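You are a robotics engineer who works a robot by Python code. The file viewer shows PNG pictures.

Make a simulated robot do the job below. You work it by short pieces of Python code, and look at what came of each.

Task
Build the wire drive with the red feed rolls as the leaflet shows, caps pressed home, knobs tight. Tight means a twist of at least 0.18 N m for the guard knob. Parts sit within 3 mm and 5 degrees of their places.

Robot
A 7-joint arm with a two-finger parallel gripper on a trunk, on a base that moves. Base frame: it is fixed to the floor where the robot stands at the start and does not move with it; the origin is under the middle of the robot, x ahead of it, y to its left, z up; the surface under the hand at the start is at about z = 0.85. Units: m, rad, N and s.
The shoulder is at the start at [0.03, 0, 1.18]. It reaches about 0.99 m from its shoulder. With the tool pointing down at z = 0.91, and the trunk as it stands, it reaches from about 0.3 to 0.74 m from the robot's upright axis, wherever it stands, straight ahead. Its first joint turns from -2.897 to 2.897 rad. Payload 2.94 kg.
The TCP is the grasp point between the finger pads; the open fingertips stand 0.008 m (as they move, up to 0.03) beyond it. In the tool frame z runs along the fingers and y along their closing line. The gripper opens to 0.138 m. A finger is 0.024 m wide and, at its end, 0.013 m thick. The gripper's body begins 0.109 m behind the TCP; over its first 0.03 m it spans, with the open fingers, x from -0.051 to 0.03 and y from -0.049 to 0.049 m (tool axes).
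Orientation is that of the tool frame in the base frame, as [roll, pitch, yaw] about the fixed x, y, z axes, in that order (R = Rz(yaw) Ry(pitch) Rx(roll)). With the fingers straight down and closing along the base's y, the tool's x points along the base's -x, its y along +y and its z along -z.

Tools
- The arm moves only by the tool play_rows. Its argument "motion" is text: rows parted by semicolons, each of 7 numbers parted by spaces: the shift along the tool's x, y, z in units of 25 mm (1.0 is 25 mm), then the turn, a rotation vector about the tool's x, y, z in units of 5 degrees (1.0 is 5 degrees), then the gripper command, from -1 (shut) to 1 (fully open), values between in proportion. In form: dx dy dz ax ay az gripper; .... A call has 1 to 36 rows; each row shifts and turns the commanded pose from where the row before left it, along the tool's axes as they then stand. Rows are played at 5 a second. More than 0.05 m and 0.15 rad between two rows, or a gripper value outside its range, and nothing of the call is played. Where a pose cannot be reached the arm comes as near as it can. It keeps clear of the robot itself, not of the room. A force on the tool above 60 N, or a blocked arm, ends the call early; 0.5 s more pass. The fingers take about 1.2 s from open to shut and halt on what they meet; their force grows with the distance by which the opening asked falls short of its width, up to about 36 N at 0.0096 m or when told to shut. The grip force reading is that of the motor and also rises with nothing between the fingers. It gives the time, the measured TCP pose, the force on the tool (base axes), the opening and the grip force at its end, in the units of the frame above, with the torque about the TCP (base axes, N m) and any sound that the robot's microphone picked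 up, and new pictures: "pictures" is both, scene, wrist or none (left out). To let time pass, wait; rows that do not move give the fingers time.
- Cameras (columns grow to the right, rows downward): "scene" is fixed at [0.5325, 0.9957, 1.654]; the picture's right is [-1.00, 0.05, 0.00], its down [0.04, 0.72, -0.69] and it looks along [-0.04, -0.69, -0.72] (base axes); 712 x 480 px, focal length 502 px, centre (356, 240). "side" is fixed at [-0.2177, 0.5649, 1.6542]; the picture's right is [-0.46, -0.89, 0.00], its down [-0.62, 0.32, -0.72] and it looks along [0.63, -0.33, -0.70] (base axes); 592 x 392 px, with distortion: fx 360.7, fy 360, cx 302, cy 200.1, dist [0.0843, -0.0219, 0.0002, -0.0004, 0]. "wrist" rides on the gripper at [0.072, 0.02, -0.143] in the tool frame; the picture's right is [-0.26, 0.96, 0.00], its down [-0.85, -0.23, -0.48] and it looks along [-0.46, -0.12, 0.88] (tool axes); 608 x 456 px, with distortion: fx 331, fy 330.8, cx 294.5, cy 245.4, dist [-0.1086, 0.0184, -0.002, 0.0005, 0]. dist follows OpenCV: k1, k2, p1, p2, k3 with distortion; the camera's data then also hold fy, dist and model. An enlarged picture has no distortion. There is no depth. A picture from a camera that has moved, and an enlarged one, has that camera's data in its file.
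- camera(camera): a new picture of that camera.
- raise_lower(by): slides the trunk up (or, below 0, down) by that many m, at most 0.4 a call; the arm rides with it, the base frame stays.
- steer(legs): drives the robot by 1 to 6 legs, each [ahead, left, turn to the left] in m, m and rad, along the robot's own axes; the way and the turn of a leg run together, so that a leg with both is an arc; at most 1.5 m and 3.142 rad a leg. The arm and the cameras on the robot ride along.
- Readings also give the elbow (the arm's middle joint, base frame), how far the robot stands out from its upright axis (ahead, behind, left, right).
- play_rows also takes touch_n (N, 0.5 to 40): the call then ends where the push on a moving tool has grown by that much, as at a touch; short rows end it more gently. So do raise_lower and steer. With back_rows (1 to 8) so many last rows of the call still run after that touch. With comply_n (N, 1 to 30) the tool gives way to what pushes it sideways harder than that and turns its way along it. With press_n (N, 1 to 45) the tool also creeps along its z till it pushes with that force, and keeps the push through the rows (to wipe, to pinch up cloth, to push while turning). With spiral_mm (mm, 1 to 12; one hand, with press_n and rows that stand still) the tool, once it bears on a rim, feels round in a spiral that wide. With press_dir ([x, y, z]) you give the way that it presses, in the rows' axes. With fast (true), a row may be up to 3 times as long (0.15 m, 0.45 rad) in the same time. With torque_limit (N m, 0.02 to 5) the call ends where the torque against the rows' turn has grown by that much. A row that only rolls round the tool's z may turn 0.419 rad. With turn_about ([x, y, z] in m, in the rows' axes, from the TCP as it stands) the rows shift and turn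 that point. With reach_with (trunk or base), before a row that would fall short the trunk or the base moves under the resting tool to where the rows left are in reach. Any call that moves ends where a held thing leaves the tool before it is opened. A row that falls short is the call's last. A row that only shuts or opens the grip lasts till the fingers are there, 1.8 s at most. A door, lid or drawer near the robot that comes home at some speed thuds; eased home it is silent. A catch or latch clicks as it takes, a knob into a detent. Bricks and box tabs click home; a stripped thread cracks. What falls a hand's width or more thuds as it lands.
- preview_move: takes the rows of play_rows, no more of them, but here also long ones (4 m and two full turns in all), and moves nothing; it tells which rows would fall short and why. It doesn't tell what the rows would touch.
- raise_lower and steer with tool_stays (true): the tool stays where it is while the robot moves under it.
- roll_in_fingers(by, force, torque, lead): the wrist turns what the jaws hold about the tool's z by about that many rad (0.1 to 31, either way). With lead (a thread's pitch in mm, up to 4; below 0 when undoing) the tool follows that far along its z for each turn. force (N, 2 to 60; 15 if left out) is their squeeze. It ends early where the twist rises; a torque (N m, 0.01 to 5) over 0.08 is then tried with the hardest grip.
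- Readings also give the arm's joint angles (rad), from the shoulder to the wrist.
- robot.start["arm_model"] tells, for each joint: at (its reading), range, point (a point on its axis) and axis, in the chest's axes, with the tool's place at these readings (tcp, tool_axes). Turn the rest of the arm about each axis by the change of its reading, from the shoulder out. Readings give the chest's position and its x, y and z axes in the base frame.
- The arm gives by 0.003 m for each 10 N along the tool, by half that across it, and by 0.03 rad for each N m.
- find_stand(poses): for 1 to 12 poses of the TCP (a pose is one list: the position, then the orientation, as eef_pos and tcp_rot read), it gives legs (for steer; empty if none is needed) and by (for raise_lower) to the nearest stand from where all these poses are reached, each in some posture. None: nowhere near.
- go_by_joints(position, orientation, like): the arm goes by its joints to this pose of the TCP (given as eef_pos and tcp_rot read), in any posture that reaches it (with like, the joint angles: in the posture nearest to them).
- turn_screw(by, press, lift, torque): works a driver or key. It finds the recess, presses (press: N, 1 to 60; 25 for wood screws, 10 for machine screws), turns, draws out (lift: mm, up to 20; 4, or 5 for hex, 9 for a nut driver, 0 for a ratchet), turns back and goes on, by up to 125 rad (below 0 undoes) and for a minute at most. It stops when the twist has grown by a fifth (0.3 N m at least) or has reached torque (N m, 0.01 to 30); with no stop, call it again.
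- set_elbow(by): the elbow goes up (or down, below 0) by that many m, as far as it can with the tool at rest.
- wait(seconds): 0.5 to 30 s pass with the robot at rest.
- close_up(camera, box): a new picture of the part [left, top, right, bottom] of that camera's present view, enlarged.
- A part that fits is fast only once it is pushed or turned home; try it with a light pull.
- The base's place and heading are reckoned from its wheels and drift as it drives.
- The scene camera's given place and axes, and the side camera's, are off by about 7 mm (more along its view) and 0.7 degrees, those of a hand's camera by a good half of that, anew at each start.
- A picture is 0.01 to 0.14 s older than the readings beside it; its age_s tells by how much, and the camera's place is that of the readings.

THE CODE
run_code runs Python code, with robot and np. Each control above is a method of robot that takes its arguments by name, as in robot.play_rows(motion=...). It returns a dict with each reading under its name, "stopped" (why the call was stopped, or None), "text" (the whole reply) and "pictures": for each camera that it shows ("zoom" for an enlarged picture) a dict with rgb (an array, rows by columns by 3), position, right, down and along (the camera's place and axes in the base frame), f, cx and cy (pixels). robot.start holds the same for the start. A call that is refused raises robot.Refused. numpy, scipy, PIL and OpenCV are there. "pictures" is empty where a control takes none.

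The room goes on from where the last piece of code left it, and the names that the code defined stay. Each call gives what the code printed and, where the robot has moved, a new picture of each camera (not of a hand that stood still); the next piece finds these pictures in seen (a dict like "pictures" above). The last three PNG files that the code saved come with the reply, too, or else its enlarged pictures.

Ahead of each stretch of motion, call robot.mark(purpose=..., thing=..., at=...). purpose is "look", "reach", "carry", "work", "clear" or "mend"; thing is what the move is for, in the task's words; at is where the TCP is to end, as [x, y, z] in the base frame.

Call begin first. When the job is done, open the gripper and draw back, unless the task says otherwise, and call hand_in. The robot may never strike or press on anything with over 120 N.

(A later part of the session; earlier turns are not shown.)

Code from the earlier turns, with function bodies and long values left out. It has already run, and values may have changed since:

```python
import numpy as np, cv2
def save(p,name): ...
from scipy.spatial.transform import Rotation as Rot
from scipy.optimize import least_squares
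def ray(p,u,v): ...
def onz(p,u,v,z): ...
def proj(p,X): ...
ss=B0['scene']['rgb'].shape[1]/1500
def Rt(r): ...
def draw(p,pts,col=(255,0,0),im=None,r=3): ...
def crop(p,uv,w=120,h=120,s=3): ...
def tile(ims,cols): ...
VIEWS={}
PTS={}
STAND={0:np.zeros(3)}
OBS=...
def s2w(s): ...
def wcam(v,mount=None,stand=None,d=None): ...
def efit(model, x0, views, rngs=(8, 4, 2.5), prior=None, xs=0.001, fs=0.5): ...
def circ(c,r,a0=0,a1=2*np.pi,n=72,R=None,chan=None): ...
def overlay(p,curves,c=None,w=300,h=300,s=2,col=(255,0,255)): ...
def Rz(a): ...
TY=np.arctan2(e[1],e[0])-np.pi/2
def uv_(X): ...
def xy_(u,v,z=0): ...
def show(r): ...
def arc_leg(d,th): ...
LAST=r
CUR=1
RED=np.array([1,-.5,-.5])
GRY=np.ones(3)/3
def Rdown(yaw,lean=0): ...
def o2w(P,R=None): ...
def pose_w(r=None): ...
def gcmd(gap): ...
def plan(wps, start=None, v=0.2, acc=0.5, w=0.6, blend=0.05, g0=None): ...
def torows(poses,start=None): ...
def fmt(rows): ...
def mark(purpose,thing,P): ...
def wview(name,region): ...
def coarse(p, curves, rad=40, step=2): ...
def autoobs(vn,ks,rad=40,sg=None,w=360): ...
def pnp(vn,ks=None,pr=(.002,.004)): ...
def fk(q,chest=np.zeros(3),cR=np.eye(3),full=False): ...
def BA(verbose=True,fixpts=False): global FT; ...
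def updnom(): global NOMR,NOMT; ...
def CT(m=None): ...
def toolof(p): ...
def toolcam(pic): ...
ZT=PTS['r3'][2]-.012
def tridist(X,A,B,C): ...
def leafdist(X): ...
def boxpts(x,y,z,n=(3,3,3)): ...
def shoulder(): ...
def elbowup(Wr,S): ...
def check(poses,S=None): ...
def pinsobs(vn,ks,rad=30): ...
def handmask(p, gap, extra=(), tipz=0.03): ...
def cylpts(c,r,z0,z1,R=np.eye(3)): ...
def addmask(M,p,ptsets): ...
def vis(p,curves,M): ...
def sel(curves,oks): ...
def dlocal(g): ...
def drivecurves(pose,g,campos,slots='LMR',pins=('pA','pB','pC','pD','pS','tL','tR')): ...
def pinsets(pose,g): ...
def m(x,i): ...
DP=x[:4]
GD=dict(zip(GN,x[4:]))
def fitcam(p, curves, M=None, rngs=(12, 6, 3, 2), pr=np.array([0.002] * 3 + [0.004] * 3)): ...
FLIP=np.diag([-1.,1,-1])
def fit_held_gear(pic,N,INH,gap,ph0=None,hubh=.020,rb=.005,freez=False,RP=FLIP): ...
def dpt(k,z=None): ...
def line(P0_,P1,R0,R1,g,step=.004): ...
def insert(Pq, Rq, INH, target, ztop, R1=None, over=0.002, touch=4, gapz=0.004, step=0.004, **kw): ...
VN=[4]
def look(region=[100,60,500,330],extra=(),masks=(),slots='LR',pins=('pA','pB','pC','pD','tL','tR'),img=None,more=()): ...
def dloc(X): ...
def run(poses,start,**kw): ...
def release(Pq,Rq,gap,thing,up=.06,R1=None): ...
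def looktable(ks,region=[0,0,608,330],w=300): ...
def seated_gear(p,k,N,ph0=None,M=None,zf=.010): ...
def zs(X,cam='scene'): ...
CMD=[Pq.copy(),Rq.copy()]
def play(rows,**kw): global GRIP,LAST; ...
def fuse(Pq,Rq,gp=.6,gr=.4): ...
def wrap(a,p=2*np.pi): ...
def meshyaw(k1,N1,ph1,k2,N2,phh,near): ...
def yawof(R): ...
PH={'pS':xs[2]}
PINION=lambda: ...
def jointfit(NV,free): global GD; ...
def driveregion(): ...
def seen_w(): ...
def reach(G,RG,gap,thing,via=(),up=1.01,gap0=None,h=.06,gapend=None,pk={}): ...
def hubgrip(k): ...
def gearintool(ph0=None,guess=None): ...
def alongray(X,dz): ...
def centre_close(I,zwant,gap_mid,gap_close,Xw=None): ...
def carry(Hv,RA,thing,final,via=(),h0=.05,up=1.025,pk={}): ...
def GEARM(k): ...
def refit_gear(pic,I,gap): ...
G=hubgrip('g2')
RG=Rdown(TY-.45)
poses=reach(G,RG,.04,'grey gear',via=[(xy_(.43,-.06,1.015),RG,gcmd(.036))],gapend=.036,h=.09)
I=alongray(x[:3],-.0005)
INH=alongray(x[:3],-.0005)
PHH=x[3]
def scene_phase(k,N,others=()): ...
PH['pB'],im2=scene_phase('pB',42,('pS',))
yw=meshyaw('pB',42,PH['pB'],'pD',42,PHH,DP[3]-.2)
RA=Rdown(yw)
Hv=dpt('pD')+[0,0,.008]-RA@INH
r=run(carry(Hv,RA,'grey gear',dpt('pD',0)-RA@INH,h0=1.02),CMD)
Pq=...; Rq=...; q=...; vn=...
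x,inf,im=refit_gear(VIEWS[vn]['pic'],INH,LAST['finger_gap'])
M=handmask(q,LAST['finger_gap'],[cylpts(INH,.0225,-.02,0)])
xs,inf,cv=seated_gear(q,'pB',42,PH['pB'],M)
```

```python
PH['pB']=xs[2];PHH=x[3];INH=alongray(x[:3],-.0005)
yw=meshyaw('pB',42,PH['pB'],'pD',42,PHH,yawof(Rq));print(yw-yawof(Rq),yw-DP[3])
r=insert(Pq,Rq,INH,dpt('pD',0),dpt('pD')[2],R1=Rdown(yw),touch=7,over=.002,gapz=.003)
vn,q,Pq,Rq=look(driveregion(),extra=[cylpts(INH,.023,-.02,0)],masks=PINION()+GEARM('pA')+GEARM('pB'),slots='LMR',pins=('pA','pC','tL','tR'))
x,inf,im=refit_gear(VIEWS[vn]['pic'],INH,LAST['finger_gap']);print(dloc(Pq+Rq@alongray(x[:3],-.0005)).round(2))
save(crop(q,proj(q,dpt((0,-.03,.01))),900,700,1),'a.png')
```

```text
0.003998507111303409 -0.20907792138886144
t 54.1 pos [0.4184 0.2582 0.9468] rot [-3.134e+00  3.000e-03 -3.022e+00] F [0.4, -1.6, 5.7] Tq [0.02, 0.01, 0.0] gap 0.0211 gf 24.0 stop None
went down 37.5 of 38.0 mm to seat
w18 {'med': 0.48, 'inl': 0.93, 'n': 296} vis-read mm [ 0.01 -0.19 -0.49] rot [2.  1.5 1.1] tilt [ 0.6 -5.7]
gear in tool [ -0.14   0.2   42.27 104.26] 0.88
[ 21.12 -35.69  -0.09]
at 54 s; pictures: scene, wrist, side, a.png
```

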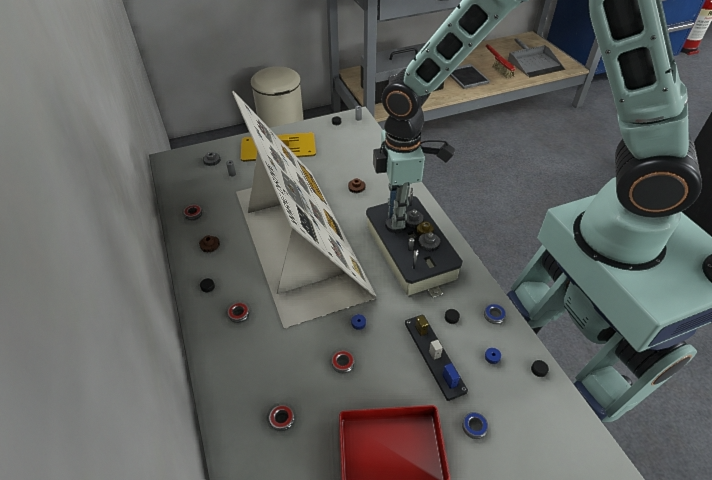

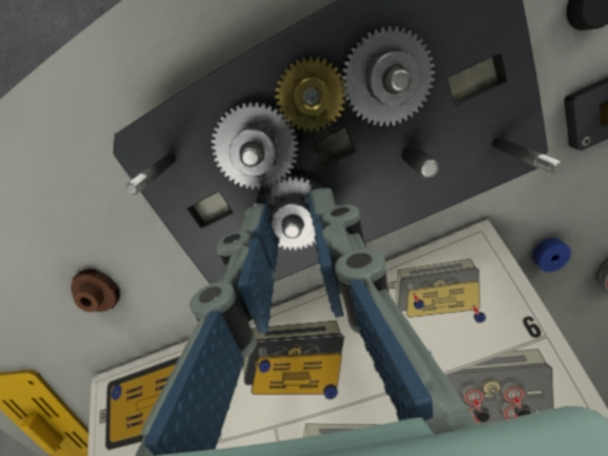

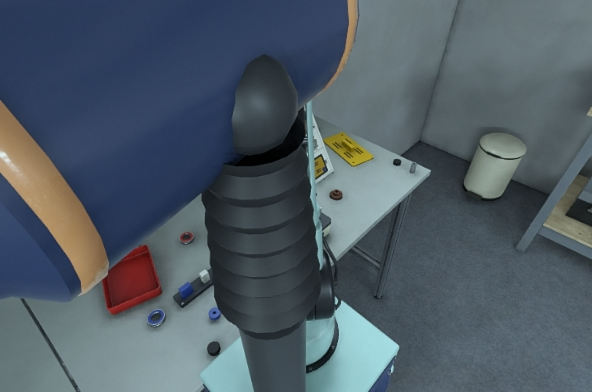

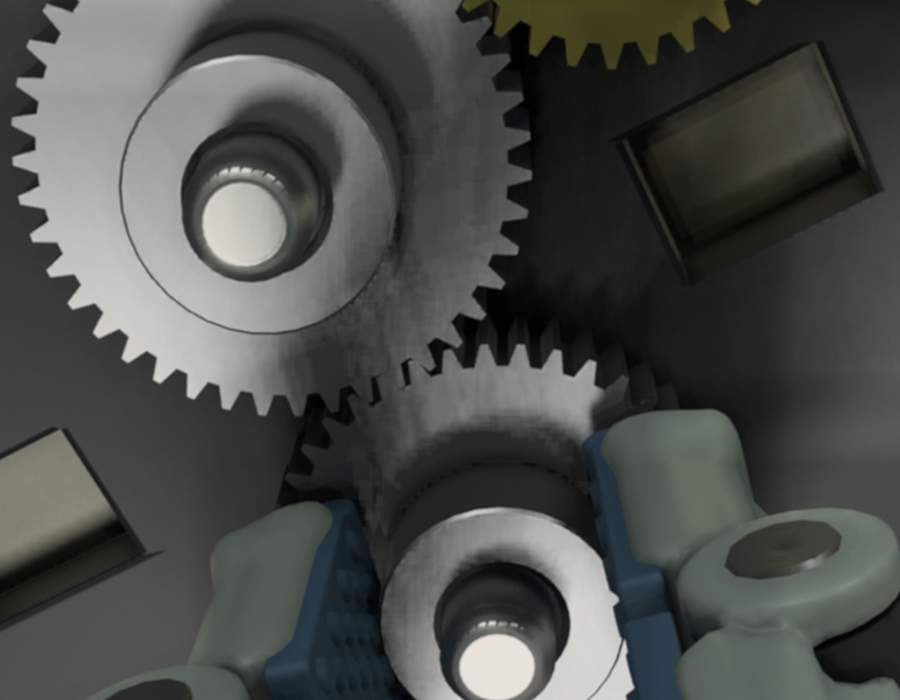

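```python
for k,uvp in [('g1',None),('s1',None),('r1',None)]:
    p=wcam(VIEWS['scene0']);o=[o for o in OBS if o[0]=='scene0' and o[1]==k][0];PTS[k]=onz(p,*o[2],ZT+{'g1':.0215,'s1':.038,'r1':.012}[k]);print(k,uv_(PTS[k]).round(4))
p=wcam(VIEWS['scene0'])
for k,pp in [('c2',(229,694)),('c1',(670,134)),('c3',(1064,801)),('c4',(1364,977))]:
    PTS[k]=onz(p,*(np.array(pp)*ss),ZT+.0145);print(k,uv_(PTS[k]).round(4))
print('back edge',[uv_(onz(p,*(np.array(a)*ss),ZT)).round(3) for a in[(31,256),(232,1360)]],uv_(PTS['ltl']),uv_(PTS['s2']))
def basepose():
    b=LAST['robot x, y, heading'];P,R=o2w([b[0],b[1],0],Rz(b[2]));return P,np.arctan2(R[1,0],R[0,0])
def legto(u,v,h=None):
    P,a=basepose();h=a if h is None else h;return arc_leg(Rz(a).T@(xy_(u,v)-P),h-a)
print(uv_(basepose()[0]),basepose()[1],legto(.205,-.085))
r=release(CMD[0],CMD[1],.028,'grey gear');show(r)
r=run(plan([(np.r_[CMD[0][:2],1.03],CMD[1],gcmd(.04))],start=CMD,acc=.4),CMD)
def drive_to(u,v,purpose,thing,at,h=None):
    global LAST,CUR
    Pb,ab=basepose();rel=(Rz(ab).T@(CMD[0]-Pb),Rz(ab).T@CMD[1])
    mark(purpose,thing,at);r=robot.steer(legs=[legto(u,v,h)]);LAST=r;STAND[CUR+1]=STAND[CUR].copy();CUR+=1
    Pb,ab=basepose();Pm,Rm=pose_w();print('cmd rides',((Pb+Rz(ab)@rel[0]-Pm)*1000).round(1),(Rot.from_matrix(Rz(ab)@rel[1]@Rm.T).as_rotvec()*1000).round(1))
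    CMD[:]=[Pm,Rm];print(r['text']);print('base',uv_(Pb).round(3),ab-TY)
drive_to(.205,-.085,'reach','grey gear',hubgrip('g1'))
```

```text
g1 [ 0.7972 -0.3344  0.8708]
s1 [ 0.7604 -0.2602  0.8873]
r1 [ 0.8753 -0.1514  0.8613]
c2 [0.8825 0.0778 0.8638]
c1 [ 0.4389 -0.3728  0.8638]
c3 [0.4634 0.3284 0.8638]
c4 [0.374  0.4817 0.8638]
back edge [array([ 0.947, -0.423,  0.849]), array([0.951, 0.446, 0.849])] [0.72688748 0.22983159 1.11338798] [ 0.37306814 -0.37009242  0.88706106]
[0.17094285 0.39157711 0.        ] 0.32932343070485837 [0.036581638063094106, -0.4763899836890958, 0.0]
t 55.1 pos [0.4185 0.2582 0.9468] rot [-3.134e+00  3.000e-03 -3.022e+00] F [0.4, -0.4, 0.3] Tq [0.02, -0.01, 0.0] gap 0.0278 gf 0.1 stop None
t 56.5 pos [0.4191 0.2597 1.0314] rot [-3.135e+00 -3.000e-03 -3.022e+00] F [-0.3, 0.1, 0.8] Tq [0.02, 0.03, 0.0] gap 0.0392 gf 0.0 stop None
 rows 5 err mm [0.75 1.7  1.4 ] rot err [-5.2  2.3  2.1] elbow [0.294 0.308 1.522] J [0.67, 0.251, -0.113, 2.084, 0.03, 0.806, -0.6]
cmd rides [-0.2 -4.  -0.3] [ 5.2 -2.3 -4.1]
time: 61.3
eef_pos: [0.6022, -0.1811, 1.0303]
tcp_rot: [-3.135, -0.003, -3.021]
force: [-1.1, -0.5, -0.3]
wrist_torque: [-0.05, -0.03, 0.02]
finger_gap: 0.0392
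grasp_force: 0.1
joint angles: [0.672, 0.251, -0.113, 2.086, 0.03, 0.805, -0.6]
elbow: [0.3593, -0.0532, 1.5188]
trunk travel left (down, up): [-0.401, 0.053]
robot x, y, heading: [0.2167, -0.0164, 0.321]
stands out: [0.368, 0.283, 0.283, 0.331]
chest position: [0.2164, -0.0178, 1.1809]
chest axes: [[0.9486, 0.3166, 0.0], [-0.3166, 0.9486, -0.0002], [-0.0001, 0.0002, 1.0]]
base [ 0.203 -0.087  0.   ] -0.006298155420737972
at 61 s; pictures: scene, wrist, side
```

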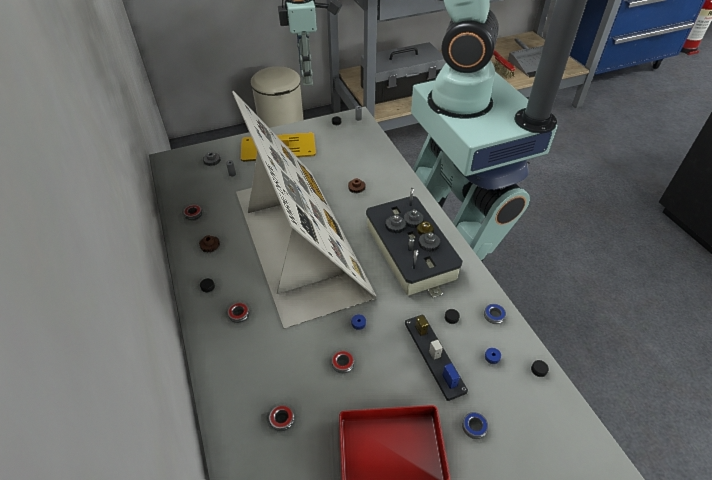

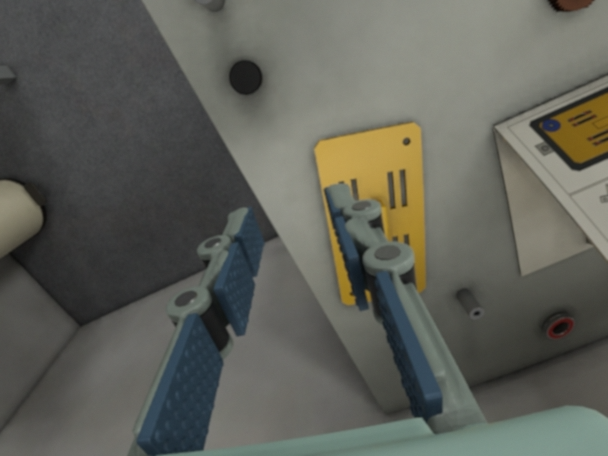

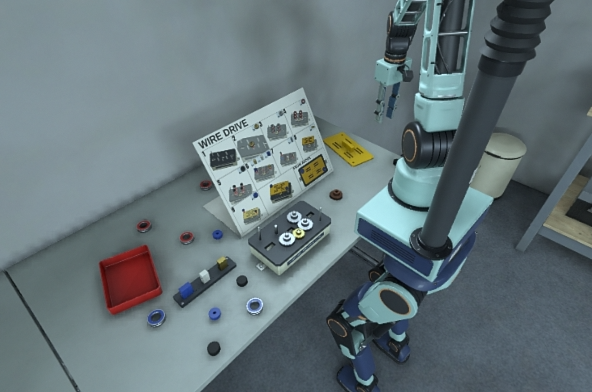

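```python
CMD[1]=Rot.from_rotvec(.6*np.array([5.2,-2.3,-4.1])/1000).as_matrix()@CMD[1]
VN[0]+=1;vn='w%d'%VN[0];p=wview(vn,[180,0,608,360])
im=draw(p,[PTS[k] for k in('gh1','gh2','r1','s1','c1','lbr','br1','s2')],r=6);print(vn,im.shape)
save(cv2.resize(im,None,fx=.5,fy=.5,interpolation=cv2.INTER_AREA),'a.png')
ims=autoobs(vn,['gh1','r1','s1'],rad=60,w=250);save(tile(ims,3),'b.png')
```

```text
w19 (2464, 2901, 3)
w19 gh1 [-1.78  1.71] [3.81] 0.98 True
w19 r1 [0.63 1.38] [17.91 12.21] 1.0 True
w19 s1 [-0.18  0.28] [8.7  4.19] 0.83 True
at 61 s; pictures: a.png, b.png
```

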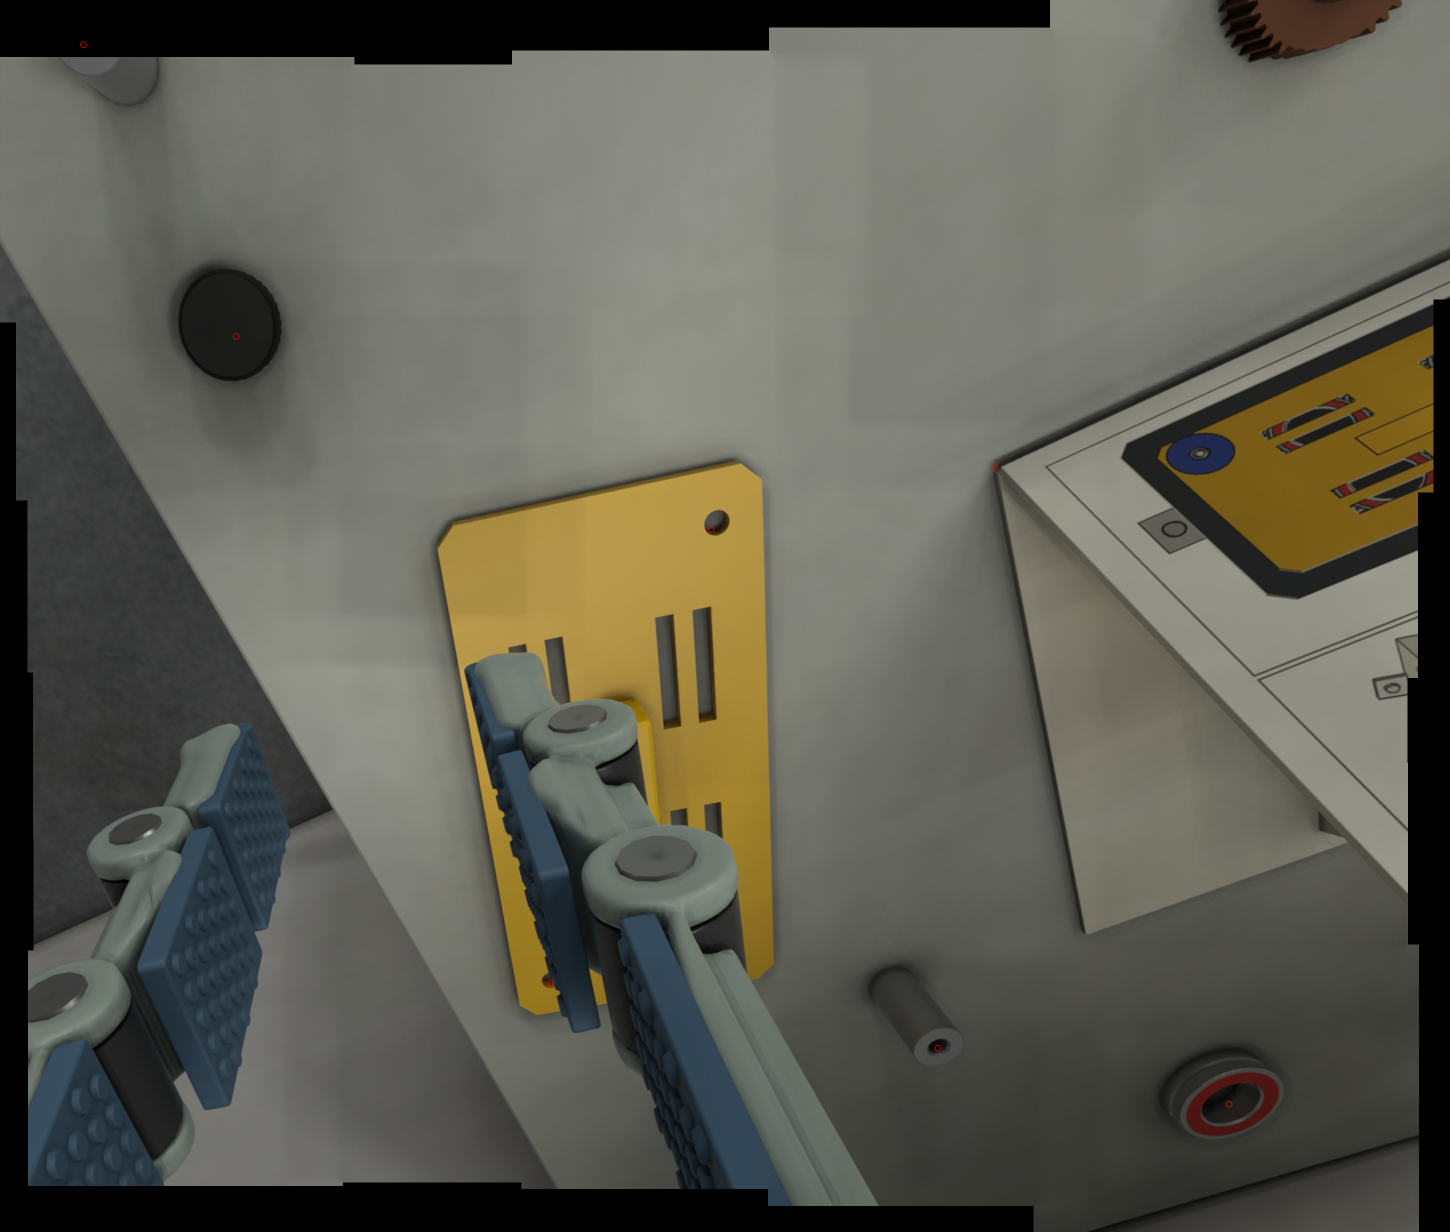

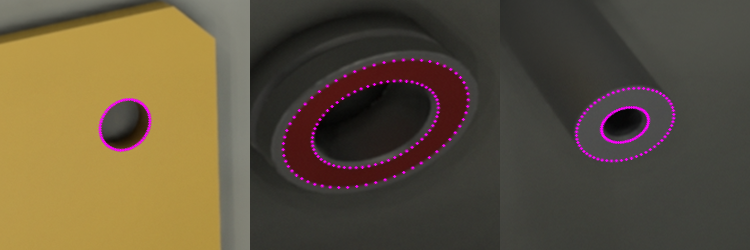

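```python
SOBS={}
def setstand(Pq,Rq,w=1):
    SOBS.setdefault(CUR,[]).append((np.array(LAST['eef_pos']),Rt(LAST),Pq,Rq,w,STAND[CUR].copy()));L=SOBS[CUR];s0=L[0][5]
    def res(s):
        A,t=s2w(s);r=[(s-s0)/[.01,.01,.005]]
        for Po,Ro,P,R,w,_ in L: r.append(w*(A@Po+t-P)[:2]/.001);r.append([w*wrap(yawof(A@Ro)-yawof(R))/.002])
        return np.concatenate(r)
    STAND[CUR]=least_squares(res,s0,x_scale=1e-3).x;print('stand',STAND[CUR].round(4))
d,f=pnp(vn,pr=(.003,.003));q=wcam(VIEWS[vn],d=d);Pq,Rq=toolof(q);Pm,Rm=pose_w();print((Pq-Pm)*1000,f.round(1))
setstand(Pq,Rq,.5);CMD[0]=CMD[0]+(pose_w()[0]-Pm)
print('c1 from wrist',uv_(onz(q,229*2,324*2,ZT+.0145)),uv_(PTS['c1']))
tq=toolcam(VIEWS[vn]['pic'])
def onx(u,v,x=.0135):
    d=ray(tq,u*2,v*2);return ((tq['position']+d*(x-tq['position'][0])/d[0])*1000).round(1)
for n,a in dict(tip_in=(467,668),tip_out=(541,658),k1c=(577,717),k1out=(637,716),k1in=(524,735),k2c=(656,858),k2out=(736,868),neck=(557,700)).items(): print(n,onx(*a,x=.012 if n[0]!='k' else .0135))
G=hubgrip('g1');RG=Rdown(TY-.15)
poses=plan([(np.r_[G[:2],.985],RG,gcmd(.044)),(G,RG,gcmd(.038))],start=CMD,acc=.35);check(poses)
mark('reach','grey gear',G);r=run(poses,CMD)
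x,inf,im=gearintool();save(im,'a.png');assert inf['inl']>.85
```

```text
[ 2.8154843  -1.88833522  0.27682803] [-1.2  0.2 -0.5  0.4  2.4 -0.9  0.   0.2  0.8 -1.3 -0.1 -1.9]
stand [ 0.0037 -0.0015  0.009 ]
c1 from wrist [ 0.43768391 -0.37492285  0.86378959] [ 0.43889526 -0.37281376  0.86378959]
tip_in [12.  20.5 28.3]
tip_out [12.  33.1 23.9]
k1c [13.5 33.9 -7.1]
k1out [ 13.5  41.3 -11.7]
k1in [13.5 26.  -8.8]
k2c [ 13.5  34.9 -47.5]
k2out [ 13.5  41.6 -52.6]
neck [12.  32.6  4.3]
rows 12 clear: hand-leaflet 0.093 forearm-leaflet 0.107 wall 0.093 reach 0.419..0.614
t 64.3 pos [ 0.8577 -0.0606  0.8922] rot [-3.141 -0.005 -2.963] F [-0.4, -0.6, -1.2] Tq [-0.02, -0.01, 0.05] gap 0.0383 gf 0.0 stop None
 rows 12 err mm [ 0.89 -2.18  0.91] rot err [-1.5  4.8  3. ] elbow [ 0.529 -0.212  1.352] J [0.389, 0.983, -0.03, 1.25, 0.03, 0.915, -0.279]
gear in tool [-0.98  0.11 42.98  1.94] 0.9714285714285714
at 64 s; pictures: scene, wrist, side, a.png
```

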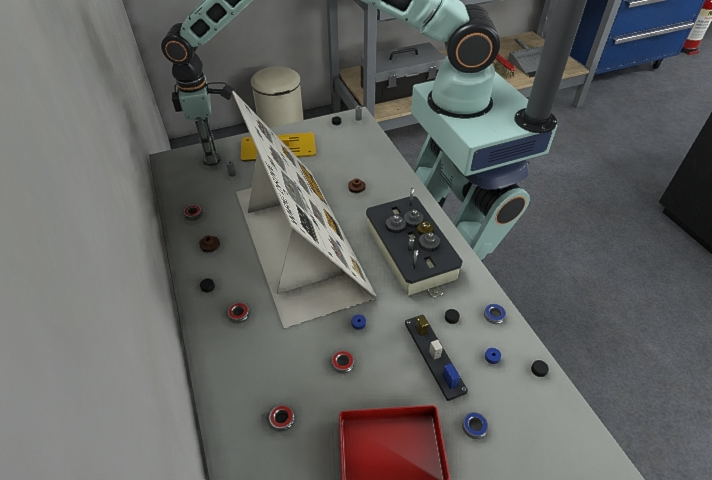

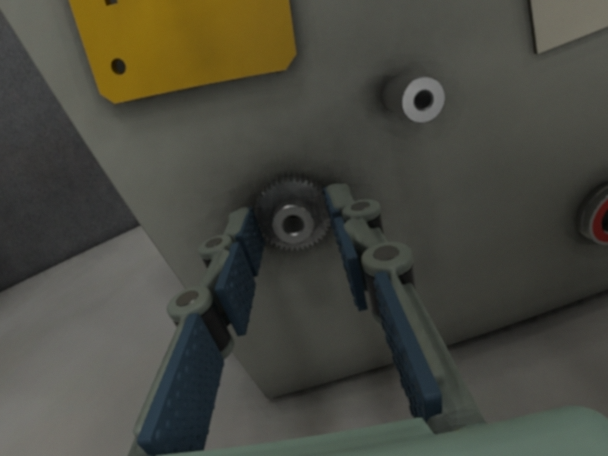

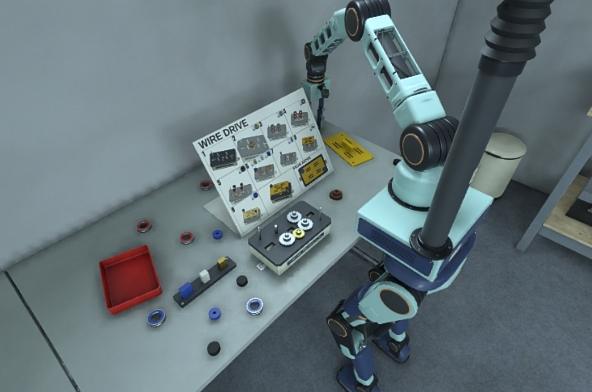

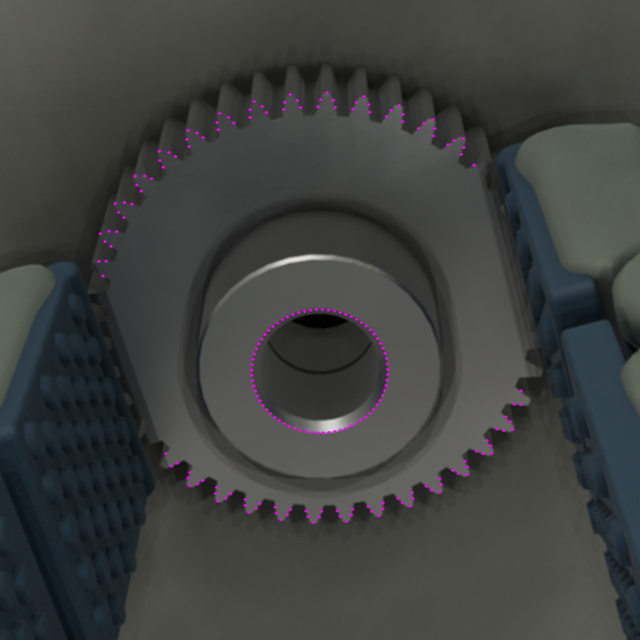

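```python
VN[0]+=1;vS='w%d'%VN[0];p=wview(vS,[80,30,470,260]);ims=autoobs(vS,['gh2','s1'],rad=50)
I=alongray(x[:3],-.0005)
Pq=np.r_[PTS['g1'][:2],ZT]-Rt(LAST)@I
centre_close(I,.0413,.028,.0145,np.r_[PTS['g1'][:2],ZT])
x,inf,im=gearintool(guess=np.array([0,.0002,.0418]));INH=alongray(x[:3],-.0005);PHH=x[3];print(INH)
PH['pA'],im2=scene_phase('pA',42,('pS',));save(tile([im,im2],2),'a.png')
yw=meshyaw('pA',42,PH['pA'],'pC',42,PHH,DP[3]+.35);print(yw-DP[3])
RA=Rdown(yw);Hv=dpt('pC')+[0,0,.008]-RA@INH
assert .0205<LAST['finger_gap']<.023
poses=carry(Hv,RA,'grey gear',dpt('pC',0)-RA@INH,h0=.99,via=[(xy_(.575,-.25,1.02),Rdown(TY-.15),None),(xy_(.555,.03,1.025),Rdown(TY+.2),None)],pk=dict(blend=.09))
print(robot.preview_move(motion=fmt(torows(poses,CMD)))['text'])
r=run(poses,CMD)
vn,q,Pq,Rq=look(driveregion(),extra=[cylpts(INH,.023,-.02,0)],masks=PINION()+GEARM('pA')+GEARM('pB')+GEARM('pD'),slots='LMR',img='b.png');fuse(Pq,Rq,gr=.25);setstand(Pq,Rq)
x,inf,im=refit_gear(VIEWS[vn]['pic'],INH,LAST['finger_gap']);print(dloc(Pq+Rq@alongray(x[:3],-.0005)).round(2))
M=handmask(q,LAST['finger_gap'],[cylpts(INH,.0225,-.02,0)]);xs,inf,cv=seated_gear(q,'pA',42,PH['pA'],M);print(dloc(np.r_[xs[:2],DP[2]]),xs[2],inf['inl'])
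save(tile([im,overlay(q,cv,dpt('pA',.01),640,640,1)],2),'c.png')
```

```text
w21 gh2 [ 0.98 -0.08] [3.82] 0.98 True
w21 s1 [ 1.35 -1.44] [8.62 4.24] 1.0 True
actual-cmd [-0.74 -0.31  0.48] [-1.5  4.8  3. ]
t 65.0 pos [ 0.859  -0.0597  0.892 ] rot [-3.141 -0.005 -2.963] F [0.3, -0.3, 0.7] Tq [-0.01, 0.03, 0.0] gap 0.0217 gf 23.6 stop None
gear in tool [ -0.38   0.26  41.9  142.74] 0.967741935483871
[-0.00018014  0.00031492  0.04140034]
pA [-21.04  36.43   0.  ] 0.09386829102039025 0.9942528735632183
0.31961266589345466
rows 23 clear: hand-leaflet 0.028 forearm-leaflet 0.110 wall 0.093 reach 0.349..0.615
every row is in reach
t 70.0 pos [0.3919 0.3262 0.983 ] rot [ 3.138 -0.006 -2.501] F [-0.3, 0.4, -1.1] Tq [0.03, -0.02, 0.01] gap 0.0217 gf 23.7 stop None
 rows 23 err mm [-1.63 -1.24 -0.92] rot err [-0.8  7.  -1.9] elbow [ 0.351 -0.016  1.515] J [-0.459, 0.302, 0.415, 2.231, -0.192, 0.646, 0.691]
w23 {'med': 0.33, 'inl': 0.99, 'n': 301} vis-read mm [-0.28 -0.38  0.09] rot [-1.   0.7  3.1] tilt [-7.8  0.8]
actual-cmd [-1.91 -1.62 -0.83] [-1.8  7.6  1.3]
stand [ 0.0035 -0.0023  0.011 ]
gear in tool [ -0.65   0.19  42.35 121.44] 0.97
[18.43 34.86 36.61]
[-21.16483298  36.08418766   0.        ] 0.09366420849554108 0.9906103286384976
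at 70 s; pictures: scene, wrist, side, a.png, b.png, c.png
```

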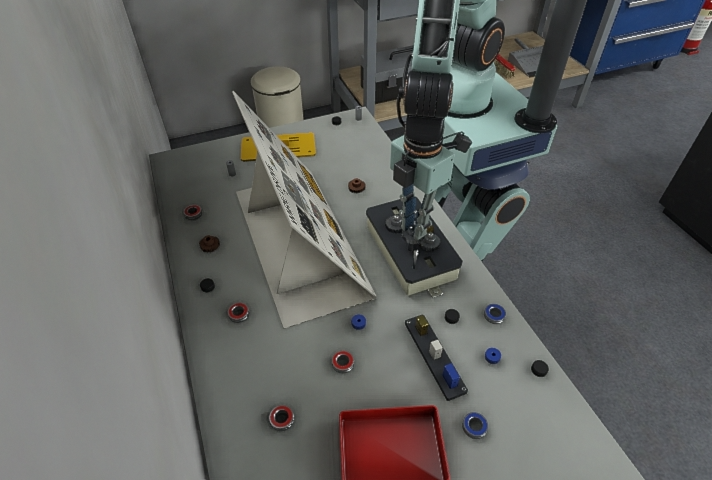

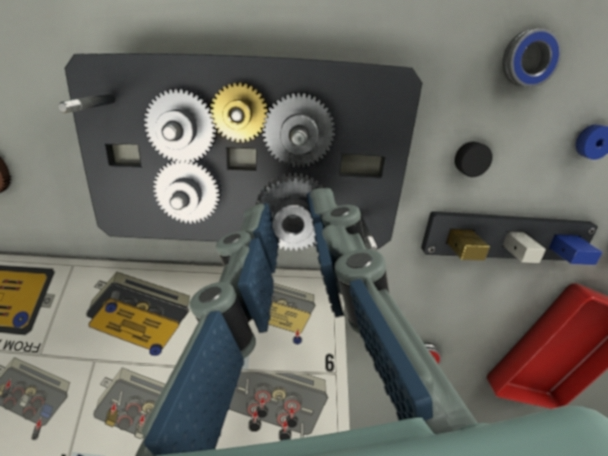

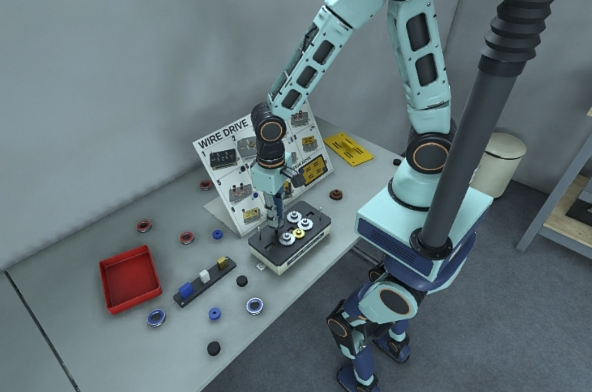

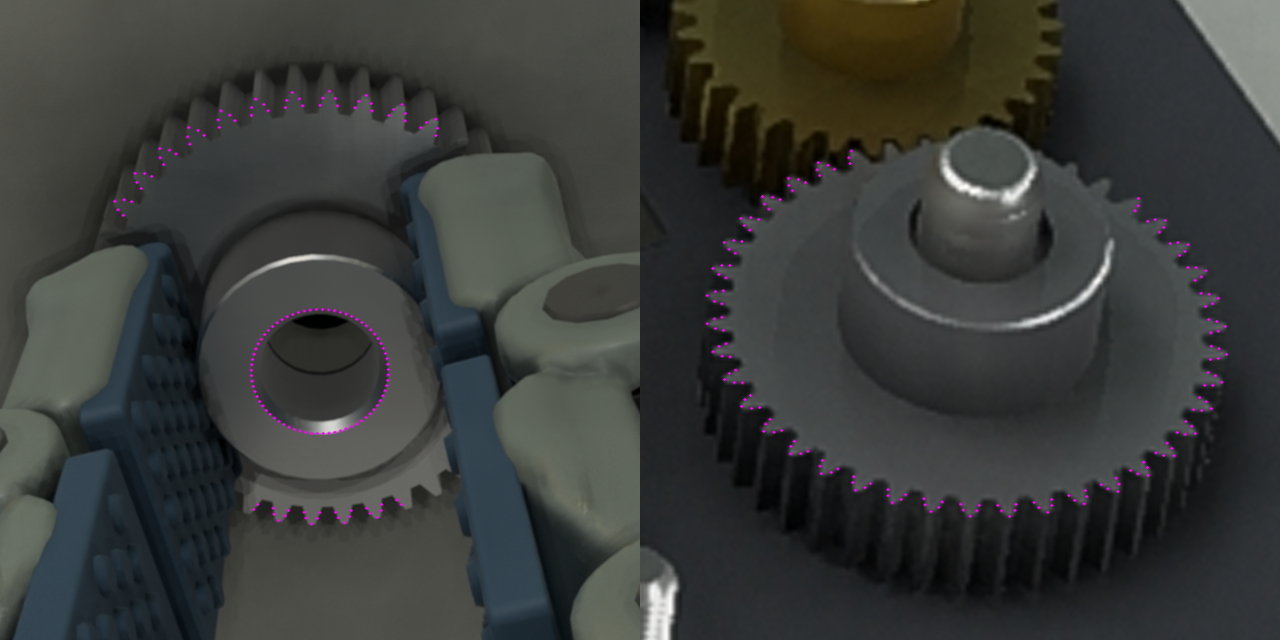

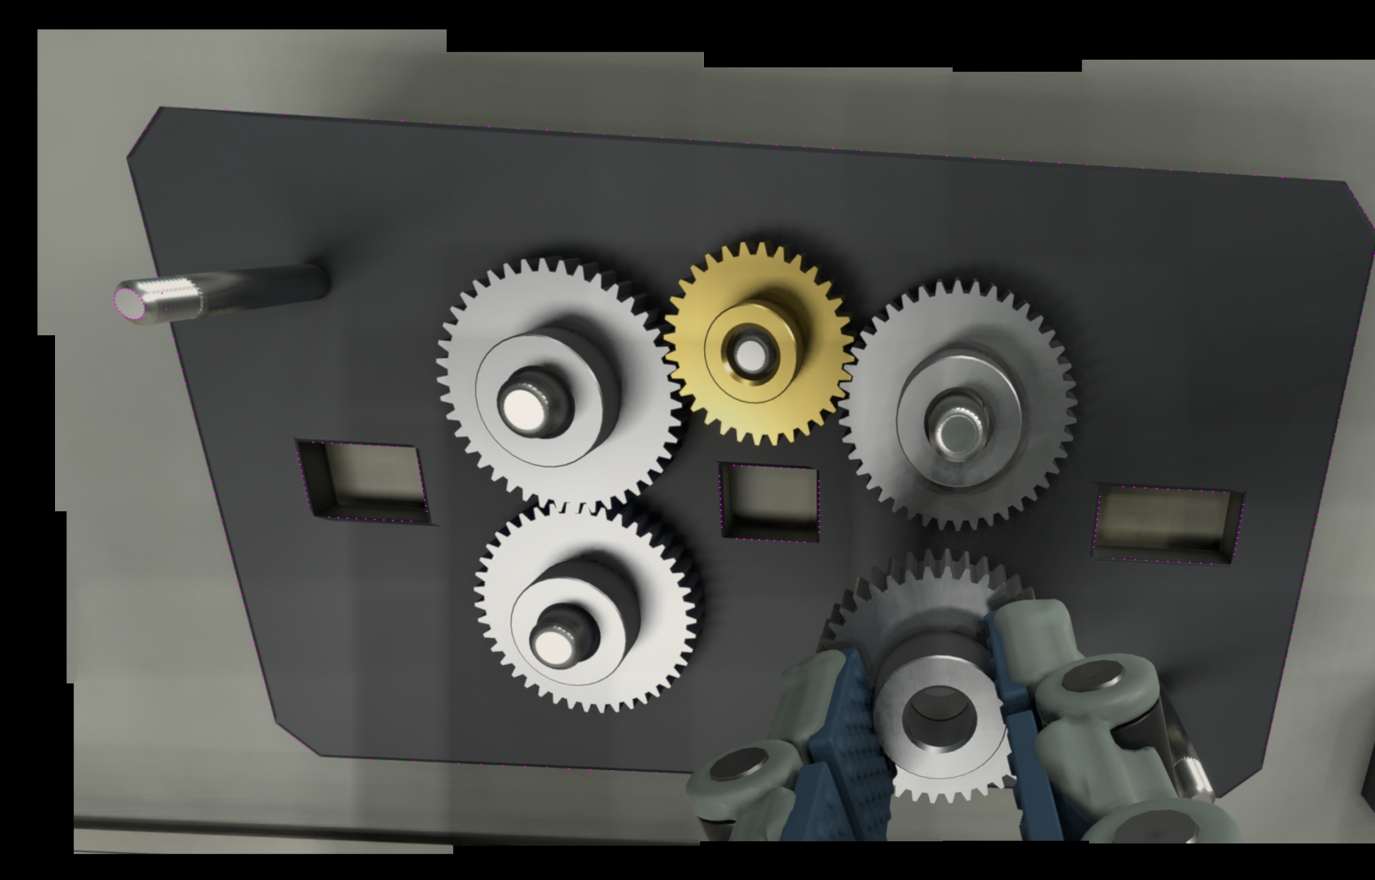

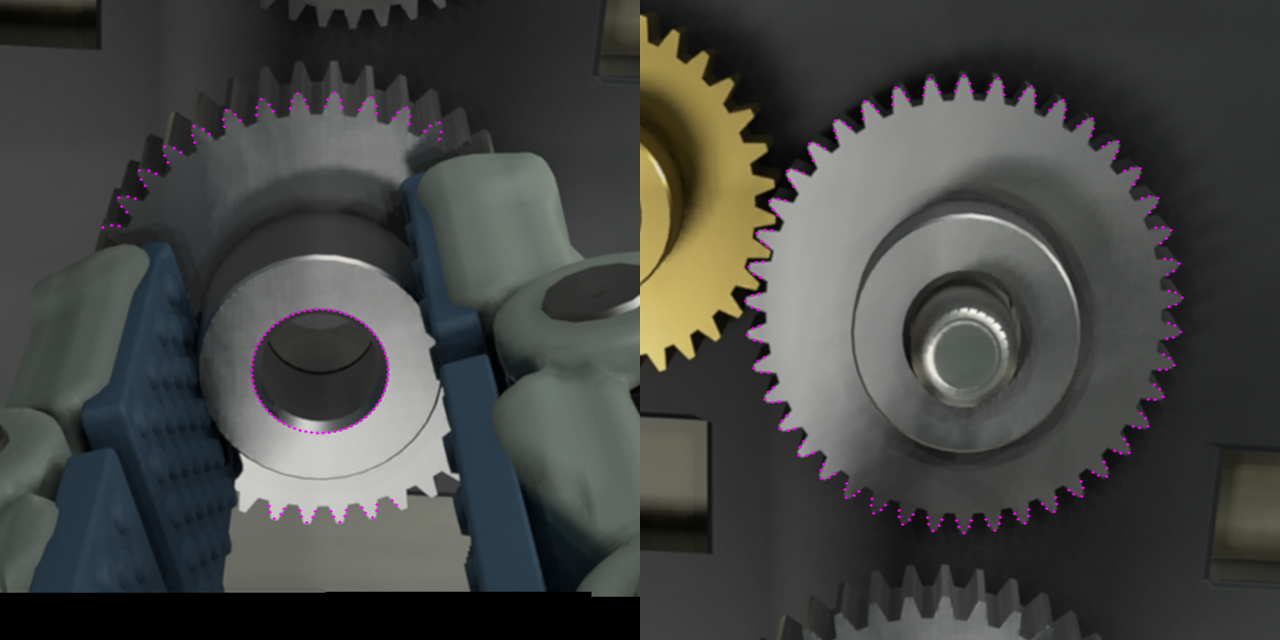

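```python
PH['pA']=xs[2];PHH=x[3];INH=alongray(x[:3],-.0005)
yw=meshyaw('pA',42,PH['pA'],'pC',42,PHH,yawof(Rq));print(yw-yawof(Rq),yw-DP[3])
r=insert(Pq,Rq,INH,dpt('pC',0),dpt('pC')[2],R1=Rz(yw-yawof(Rq))@Rq,touch=7,over=.0015,gapz=.003)
vn,q,Pq,Rq=look(driveregion(),extra=[cylpts(INH,.023,-.02,0)],masks=PINION()+GEARM('pA')+GEARM('pB')+GEARM('pD'),slots='LMR',pins=('pA','pB','pD','tL','tR'))
x,inf,im=refit_gear(VIEWS[vn]['pic'],INH,LAST['finger_gap']);print(dloc(Pq+Rq@alongray(x[:3],-.0005)).round(2))
save(crop(q,proj(q,dpt((0,.03,.01))),900,700,1),'a.png')
```

```text
0.020207409878784777 0.3411136017021574
t 73.1 pos [0.395  0.3283 0.9464] rot [-3.141e+00 -1.000e-03 -2.479e+00] F [-2.8, 1.2, 0.3] Tq [0.06, 0.11, -0.05] gap 0.0217 gf 22.8 stop stopped in row 11: the force on the tool changed by as much as was asked; the commanded pose now lies on the row's line, as far along as the tool got
went down 36.6 of 36.6 mm to seat
w24 {'med': 0.45, 'inl': 0.95, 'n': 284} vis-read mm [-0.72 -0.46 -0.28] rot [-0.2  2.   0.5] tilt [-2.7 -0.5]
gear in tool [ -0.47   0.22  41.98 107.32] 0.83
[2.109e+01 3.565e+01 1.000e-02]
at 73 s; pictures: scene, wrist, side, a.png
```

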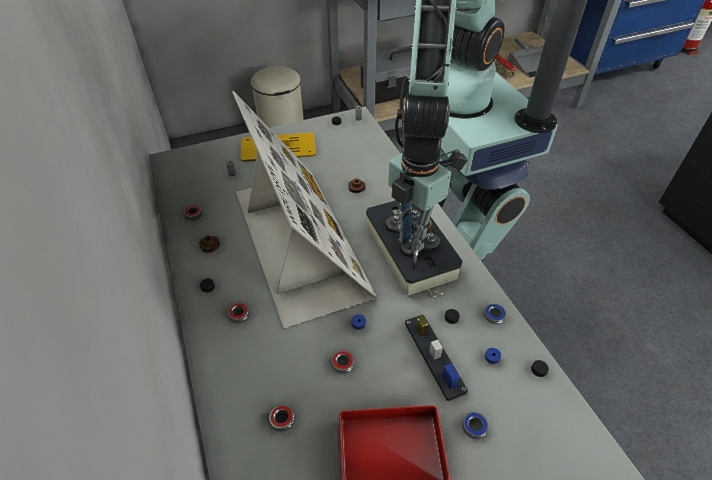

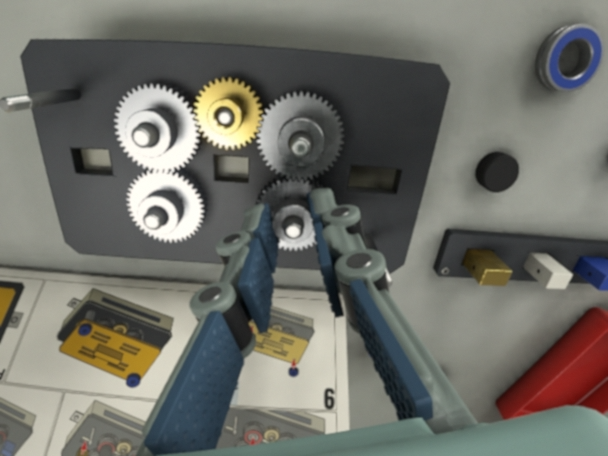

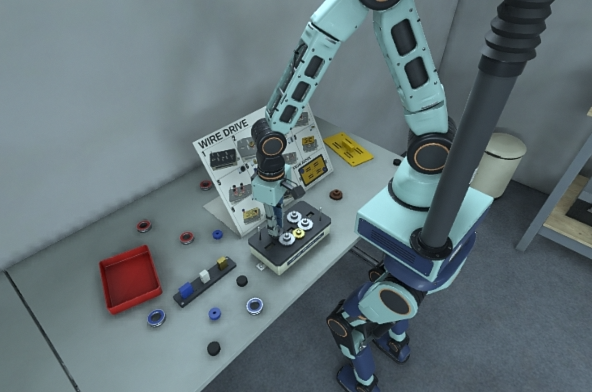

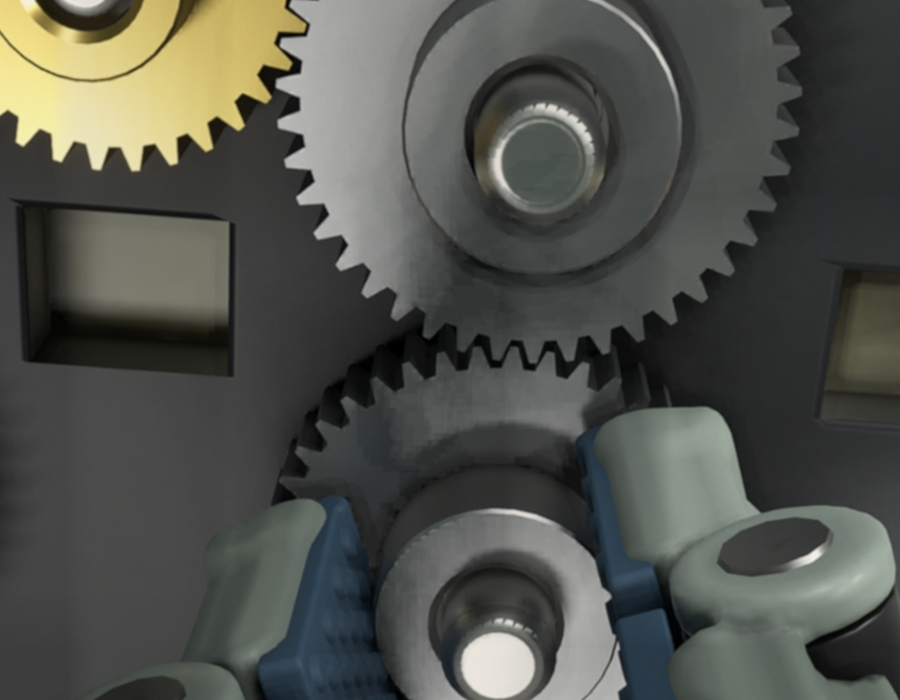

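```python
RO,RI=.01795,.0122
def rollintool(pic,gap,I=None,RP=FLIP,freez=True,rad=60):
    q=toolcam(pic);M=handmask(pic,gap+.001,tipz=.029)
    m0=lambda x:[circ(np.array(x[:3])+RP@[0,0,.012],RO,R=RP,n=120,chan=RED),circ(np.array(x[:3])+RP@[0,0,.012],RI,R=RP,n=90,chan=-RED)]
    I=np.array([0,0,.0305]) if I is None else np.array(I)
    d=coarse(q,sel(m0(I),vis(q,m0(I),M)),rad);top=I+RP@[0,0,.012];I=onz(q,*(proj(q,top)+d),top[2])-RP@[0,0,.012]
    oks=vis(q,m0(I),M);x,inf=efit(lambda x,i:sel(m0(x),oks),I,[q],rngs=(10,5,2.5),prior=np.array([.003,.003,.003 if freez else 1e-6]))
    print('roll in tool',(x*1000).round(2),round(inf['inl'],2),round(inf['med'],2));return x,inf,overlay(q,sel(m0(x),oks),x+RP@[0,0,.012],w=640,h=640,s=1)
def nearview(region=[235,170,355,285]):
    VN[0]+=1;vn='w%d'%VN[0];wview(vn,region);return VIEWS[vn]['pic']
G=np.r_[PTS['r3'][:2],ZT+.0315];RG=Rdown(DP[3]+.61)
r=release(CMD[0],CMD[1],.028,'grey gear');show(r)
poses=reach(G,RG,.058,'red feed roll',via=[(xy_(.57,.33,1.01),RG,gcmd(.05))],gapend=.054,h=.08)
mark('reach','red feed roll',G);r=run(poses,CMD)
x,inf,im=rollintool(nearview(),LAST['finger_gap']);save(im,'a.png')
```

```text
t 73.6 pos [0.3959 0.3263 0.9468] rot [ 3.141e+00 -1.000e-03 -2.480e+00] F [0.5, 0.1, 1.0] Tq [-0.02, 0.03, -0.02] gap 0.028 gf 0.2 stop None
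rows 14 clear: hand-leaflet 0.051 forearm-leaflet 0.077 wall 0.201 reach 0.372..0.629
t 77.0 pos [0.5398 0.5453 0.8805] rot [-3.141e+00 -1.000e-03 -2.207e+00] F [-0.1, 0.1, -0.5] Tq [0.02, 0.03, 0.01] gap 0.0541 gf 0.0 stop None
 rows 14 err mm [-0.59 -0.89 -0.29] rot err [-1.2  0.1  3.8] elbow [0.506 0.096 1.328] J [-0.572, 1.061, 0.346, 1.183, -0.368, 0.956, 0.353]
roll in tool [-2.14 -0.14 31.13] 1.0 0.16
at 77 s; pictures: scene, wrist, side, a.png
```

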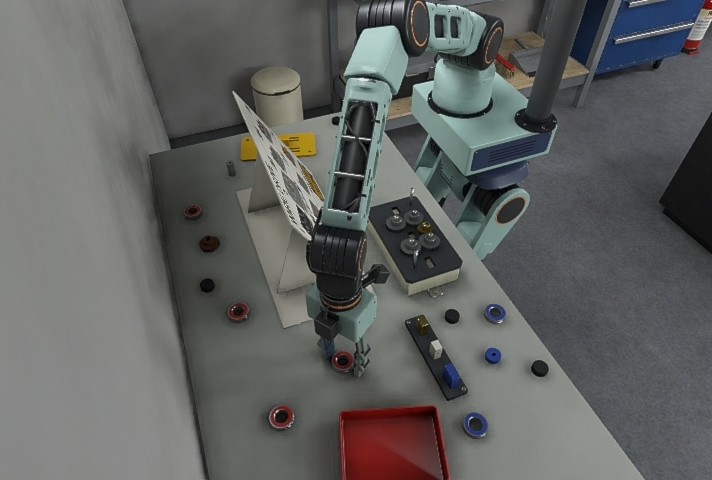

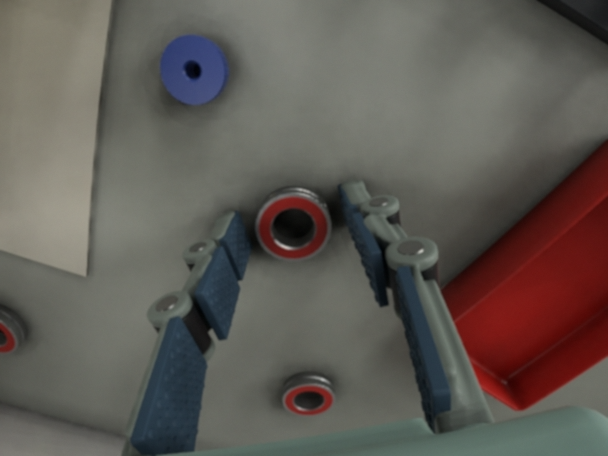

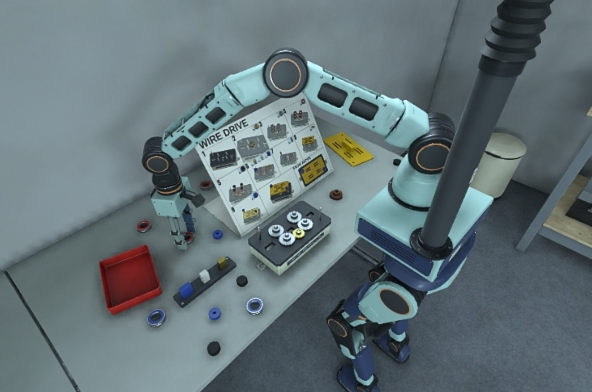

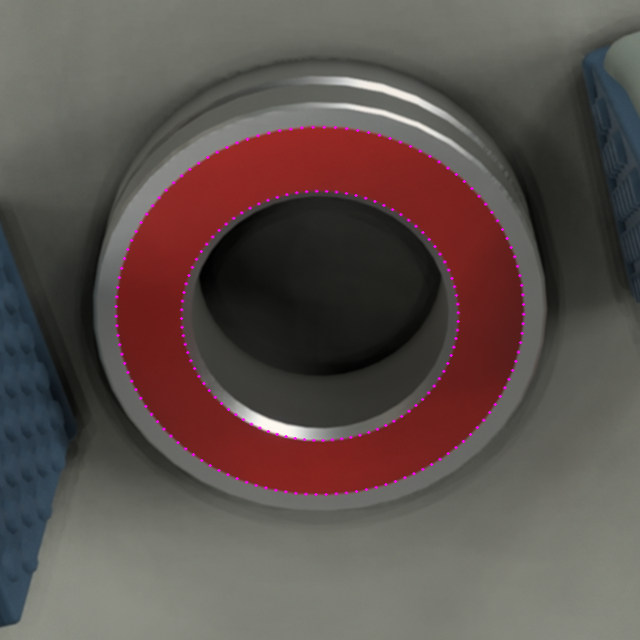

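```python
centre_close(x,.0302,.047,.0325,np.r_[PTS['r3'][:2],ZT])
assert .0375<LAST['finger_gap']<.0415
x,inf,im=rollintool(nearview(),LAST['finger_gap']);INH=x.copy()
RA=Rdown(DP[3]+.61);Hv=dpt('pA',.0285)-RA@INH
poses=carry(Hv,RA,'red feed roll',dpt('pA',.010)-RA@INH,h0=.96,via=[(xy_(.57,.32,1.015),RA,None)],up=1.015)
r=run(poses,CMD)
ALLG=lambda:PINION()+GEARM('pA')+GEARM('pB')+GEARM('pC')+GEARM('pD')
def pincurves(ks): return [circ(dpt(k),GD['rp'],n=24,chan=GRY) for k in ks]
vn,q,Pq,Rq=look(driveregion(),extra=[cylpts(INH,.021,-.013,0)],masks=ALLG(),slots='LMR',pins=('tL','tR'),img='a.png');fuse(Pq,Rq,gr=.25);setstand(Pq,Rq)
x,inf,im=rollintool(VIEWS[vn]['pic'],LAST['finger_gap'],INH);print(dloc(Pq+Rq@x).round(2),dloc(Pq+Rq@INH).round(2))
save(tile([im,overlay(q,[circ(dpt('pA'),GD['rp']),circ(dpt('pA',.022),.0109)],dpt('pA'),640,640,1)],2),'b.png')
```

```text
actual-cmd [-1.37 -1.65 -0.37] [-1.2  0.1  3.8]
t 77.7 pos [0.5408 0.5479 0.8798] rot [-3.141e+00  1.000e-03 -2.207e+00] F [-0.4, 0.6, 1.3] Tq [0.0, 0.0, 0.01] gap 0.0395 gf 24.4 stop None
roll in tool [ 0.42  0.2  30.89] 0.99 0.16
rows 14 clear: hand-leaflet 0.050 forearm-leaflet 0.079 wall 0.200 reach 0.347..0.630
t 80.9 pos [0.3568 0.3168 0.9626] rot [-3.141e+00  1.000e-03 -2.207e+00] F [-0.6, 0.6, -0.2] Tq [-0.02, 0.01, 0.03] gap 0.0395 gf 21.5 stop None
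 rows 14 err mm [ 1.94  1.58 -1.41] rot err [ 0.5 -1.1  3.8] elbow [ 0.349 -0.014  1.513] J [-0.499, 0.307, 0.461, 2.321, -0.255, 0.559, 0.546]
w27 {'med': 0.29, 'inl': 0.88, 'n': 277} vis-read mm [-0.94 -1.42  0.37] rot [-0.8  3.8 -0.4] tilt [-2.7  0.6]
actual-cmd [ 1.01  0.15 -1.04] [-0.3  2.7  3.3]
stand [ 0.0031 -0.0029  0.011 ]
roll in tool [ 0.46  0.21 30.86] 1.0 0.17
[-19.93  35.53  27.48] [-19.89  35.54  27.46]
at 81 s; pictures: scene, wrist, side, a.png, b.png
```

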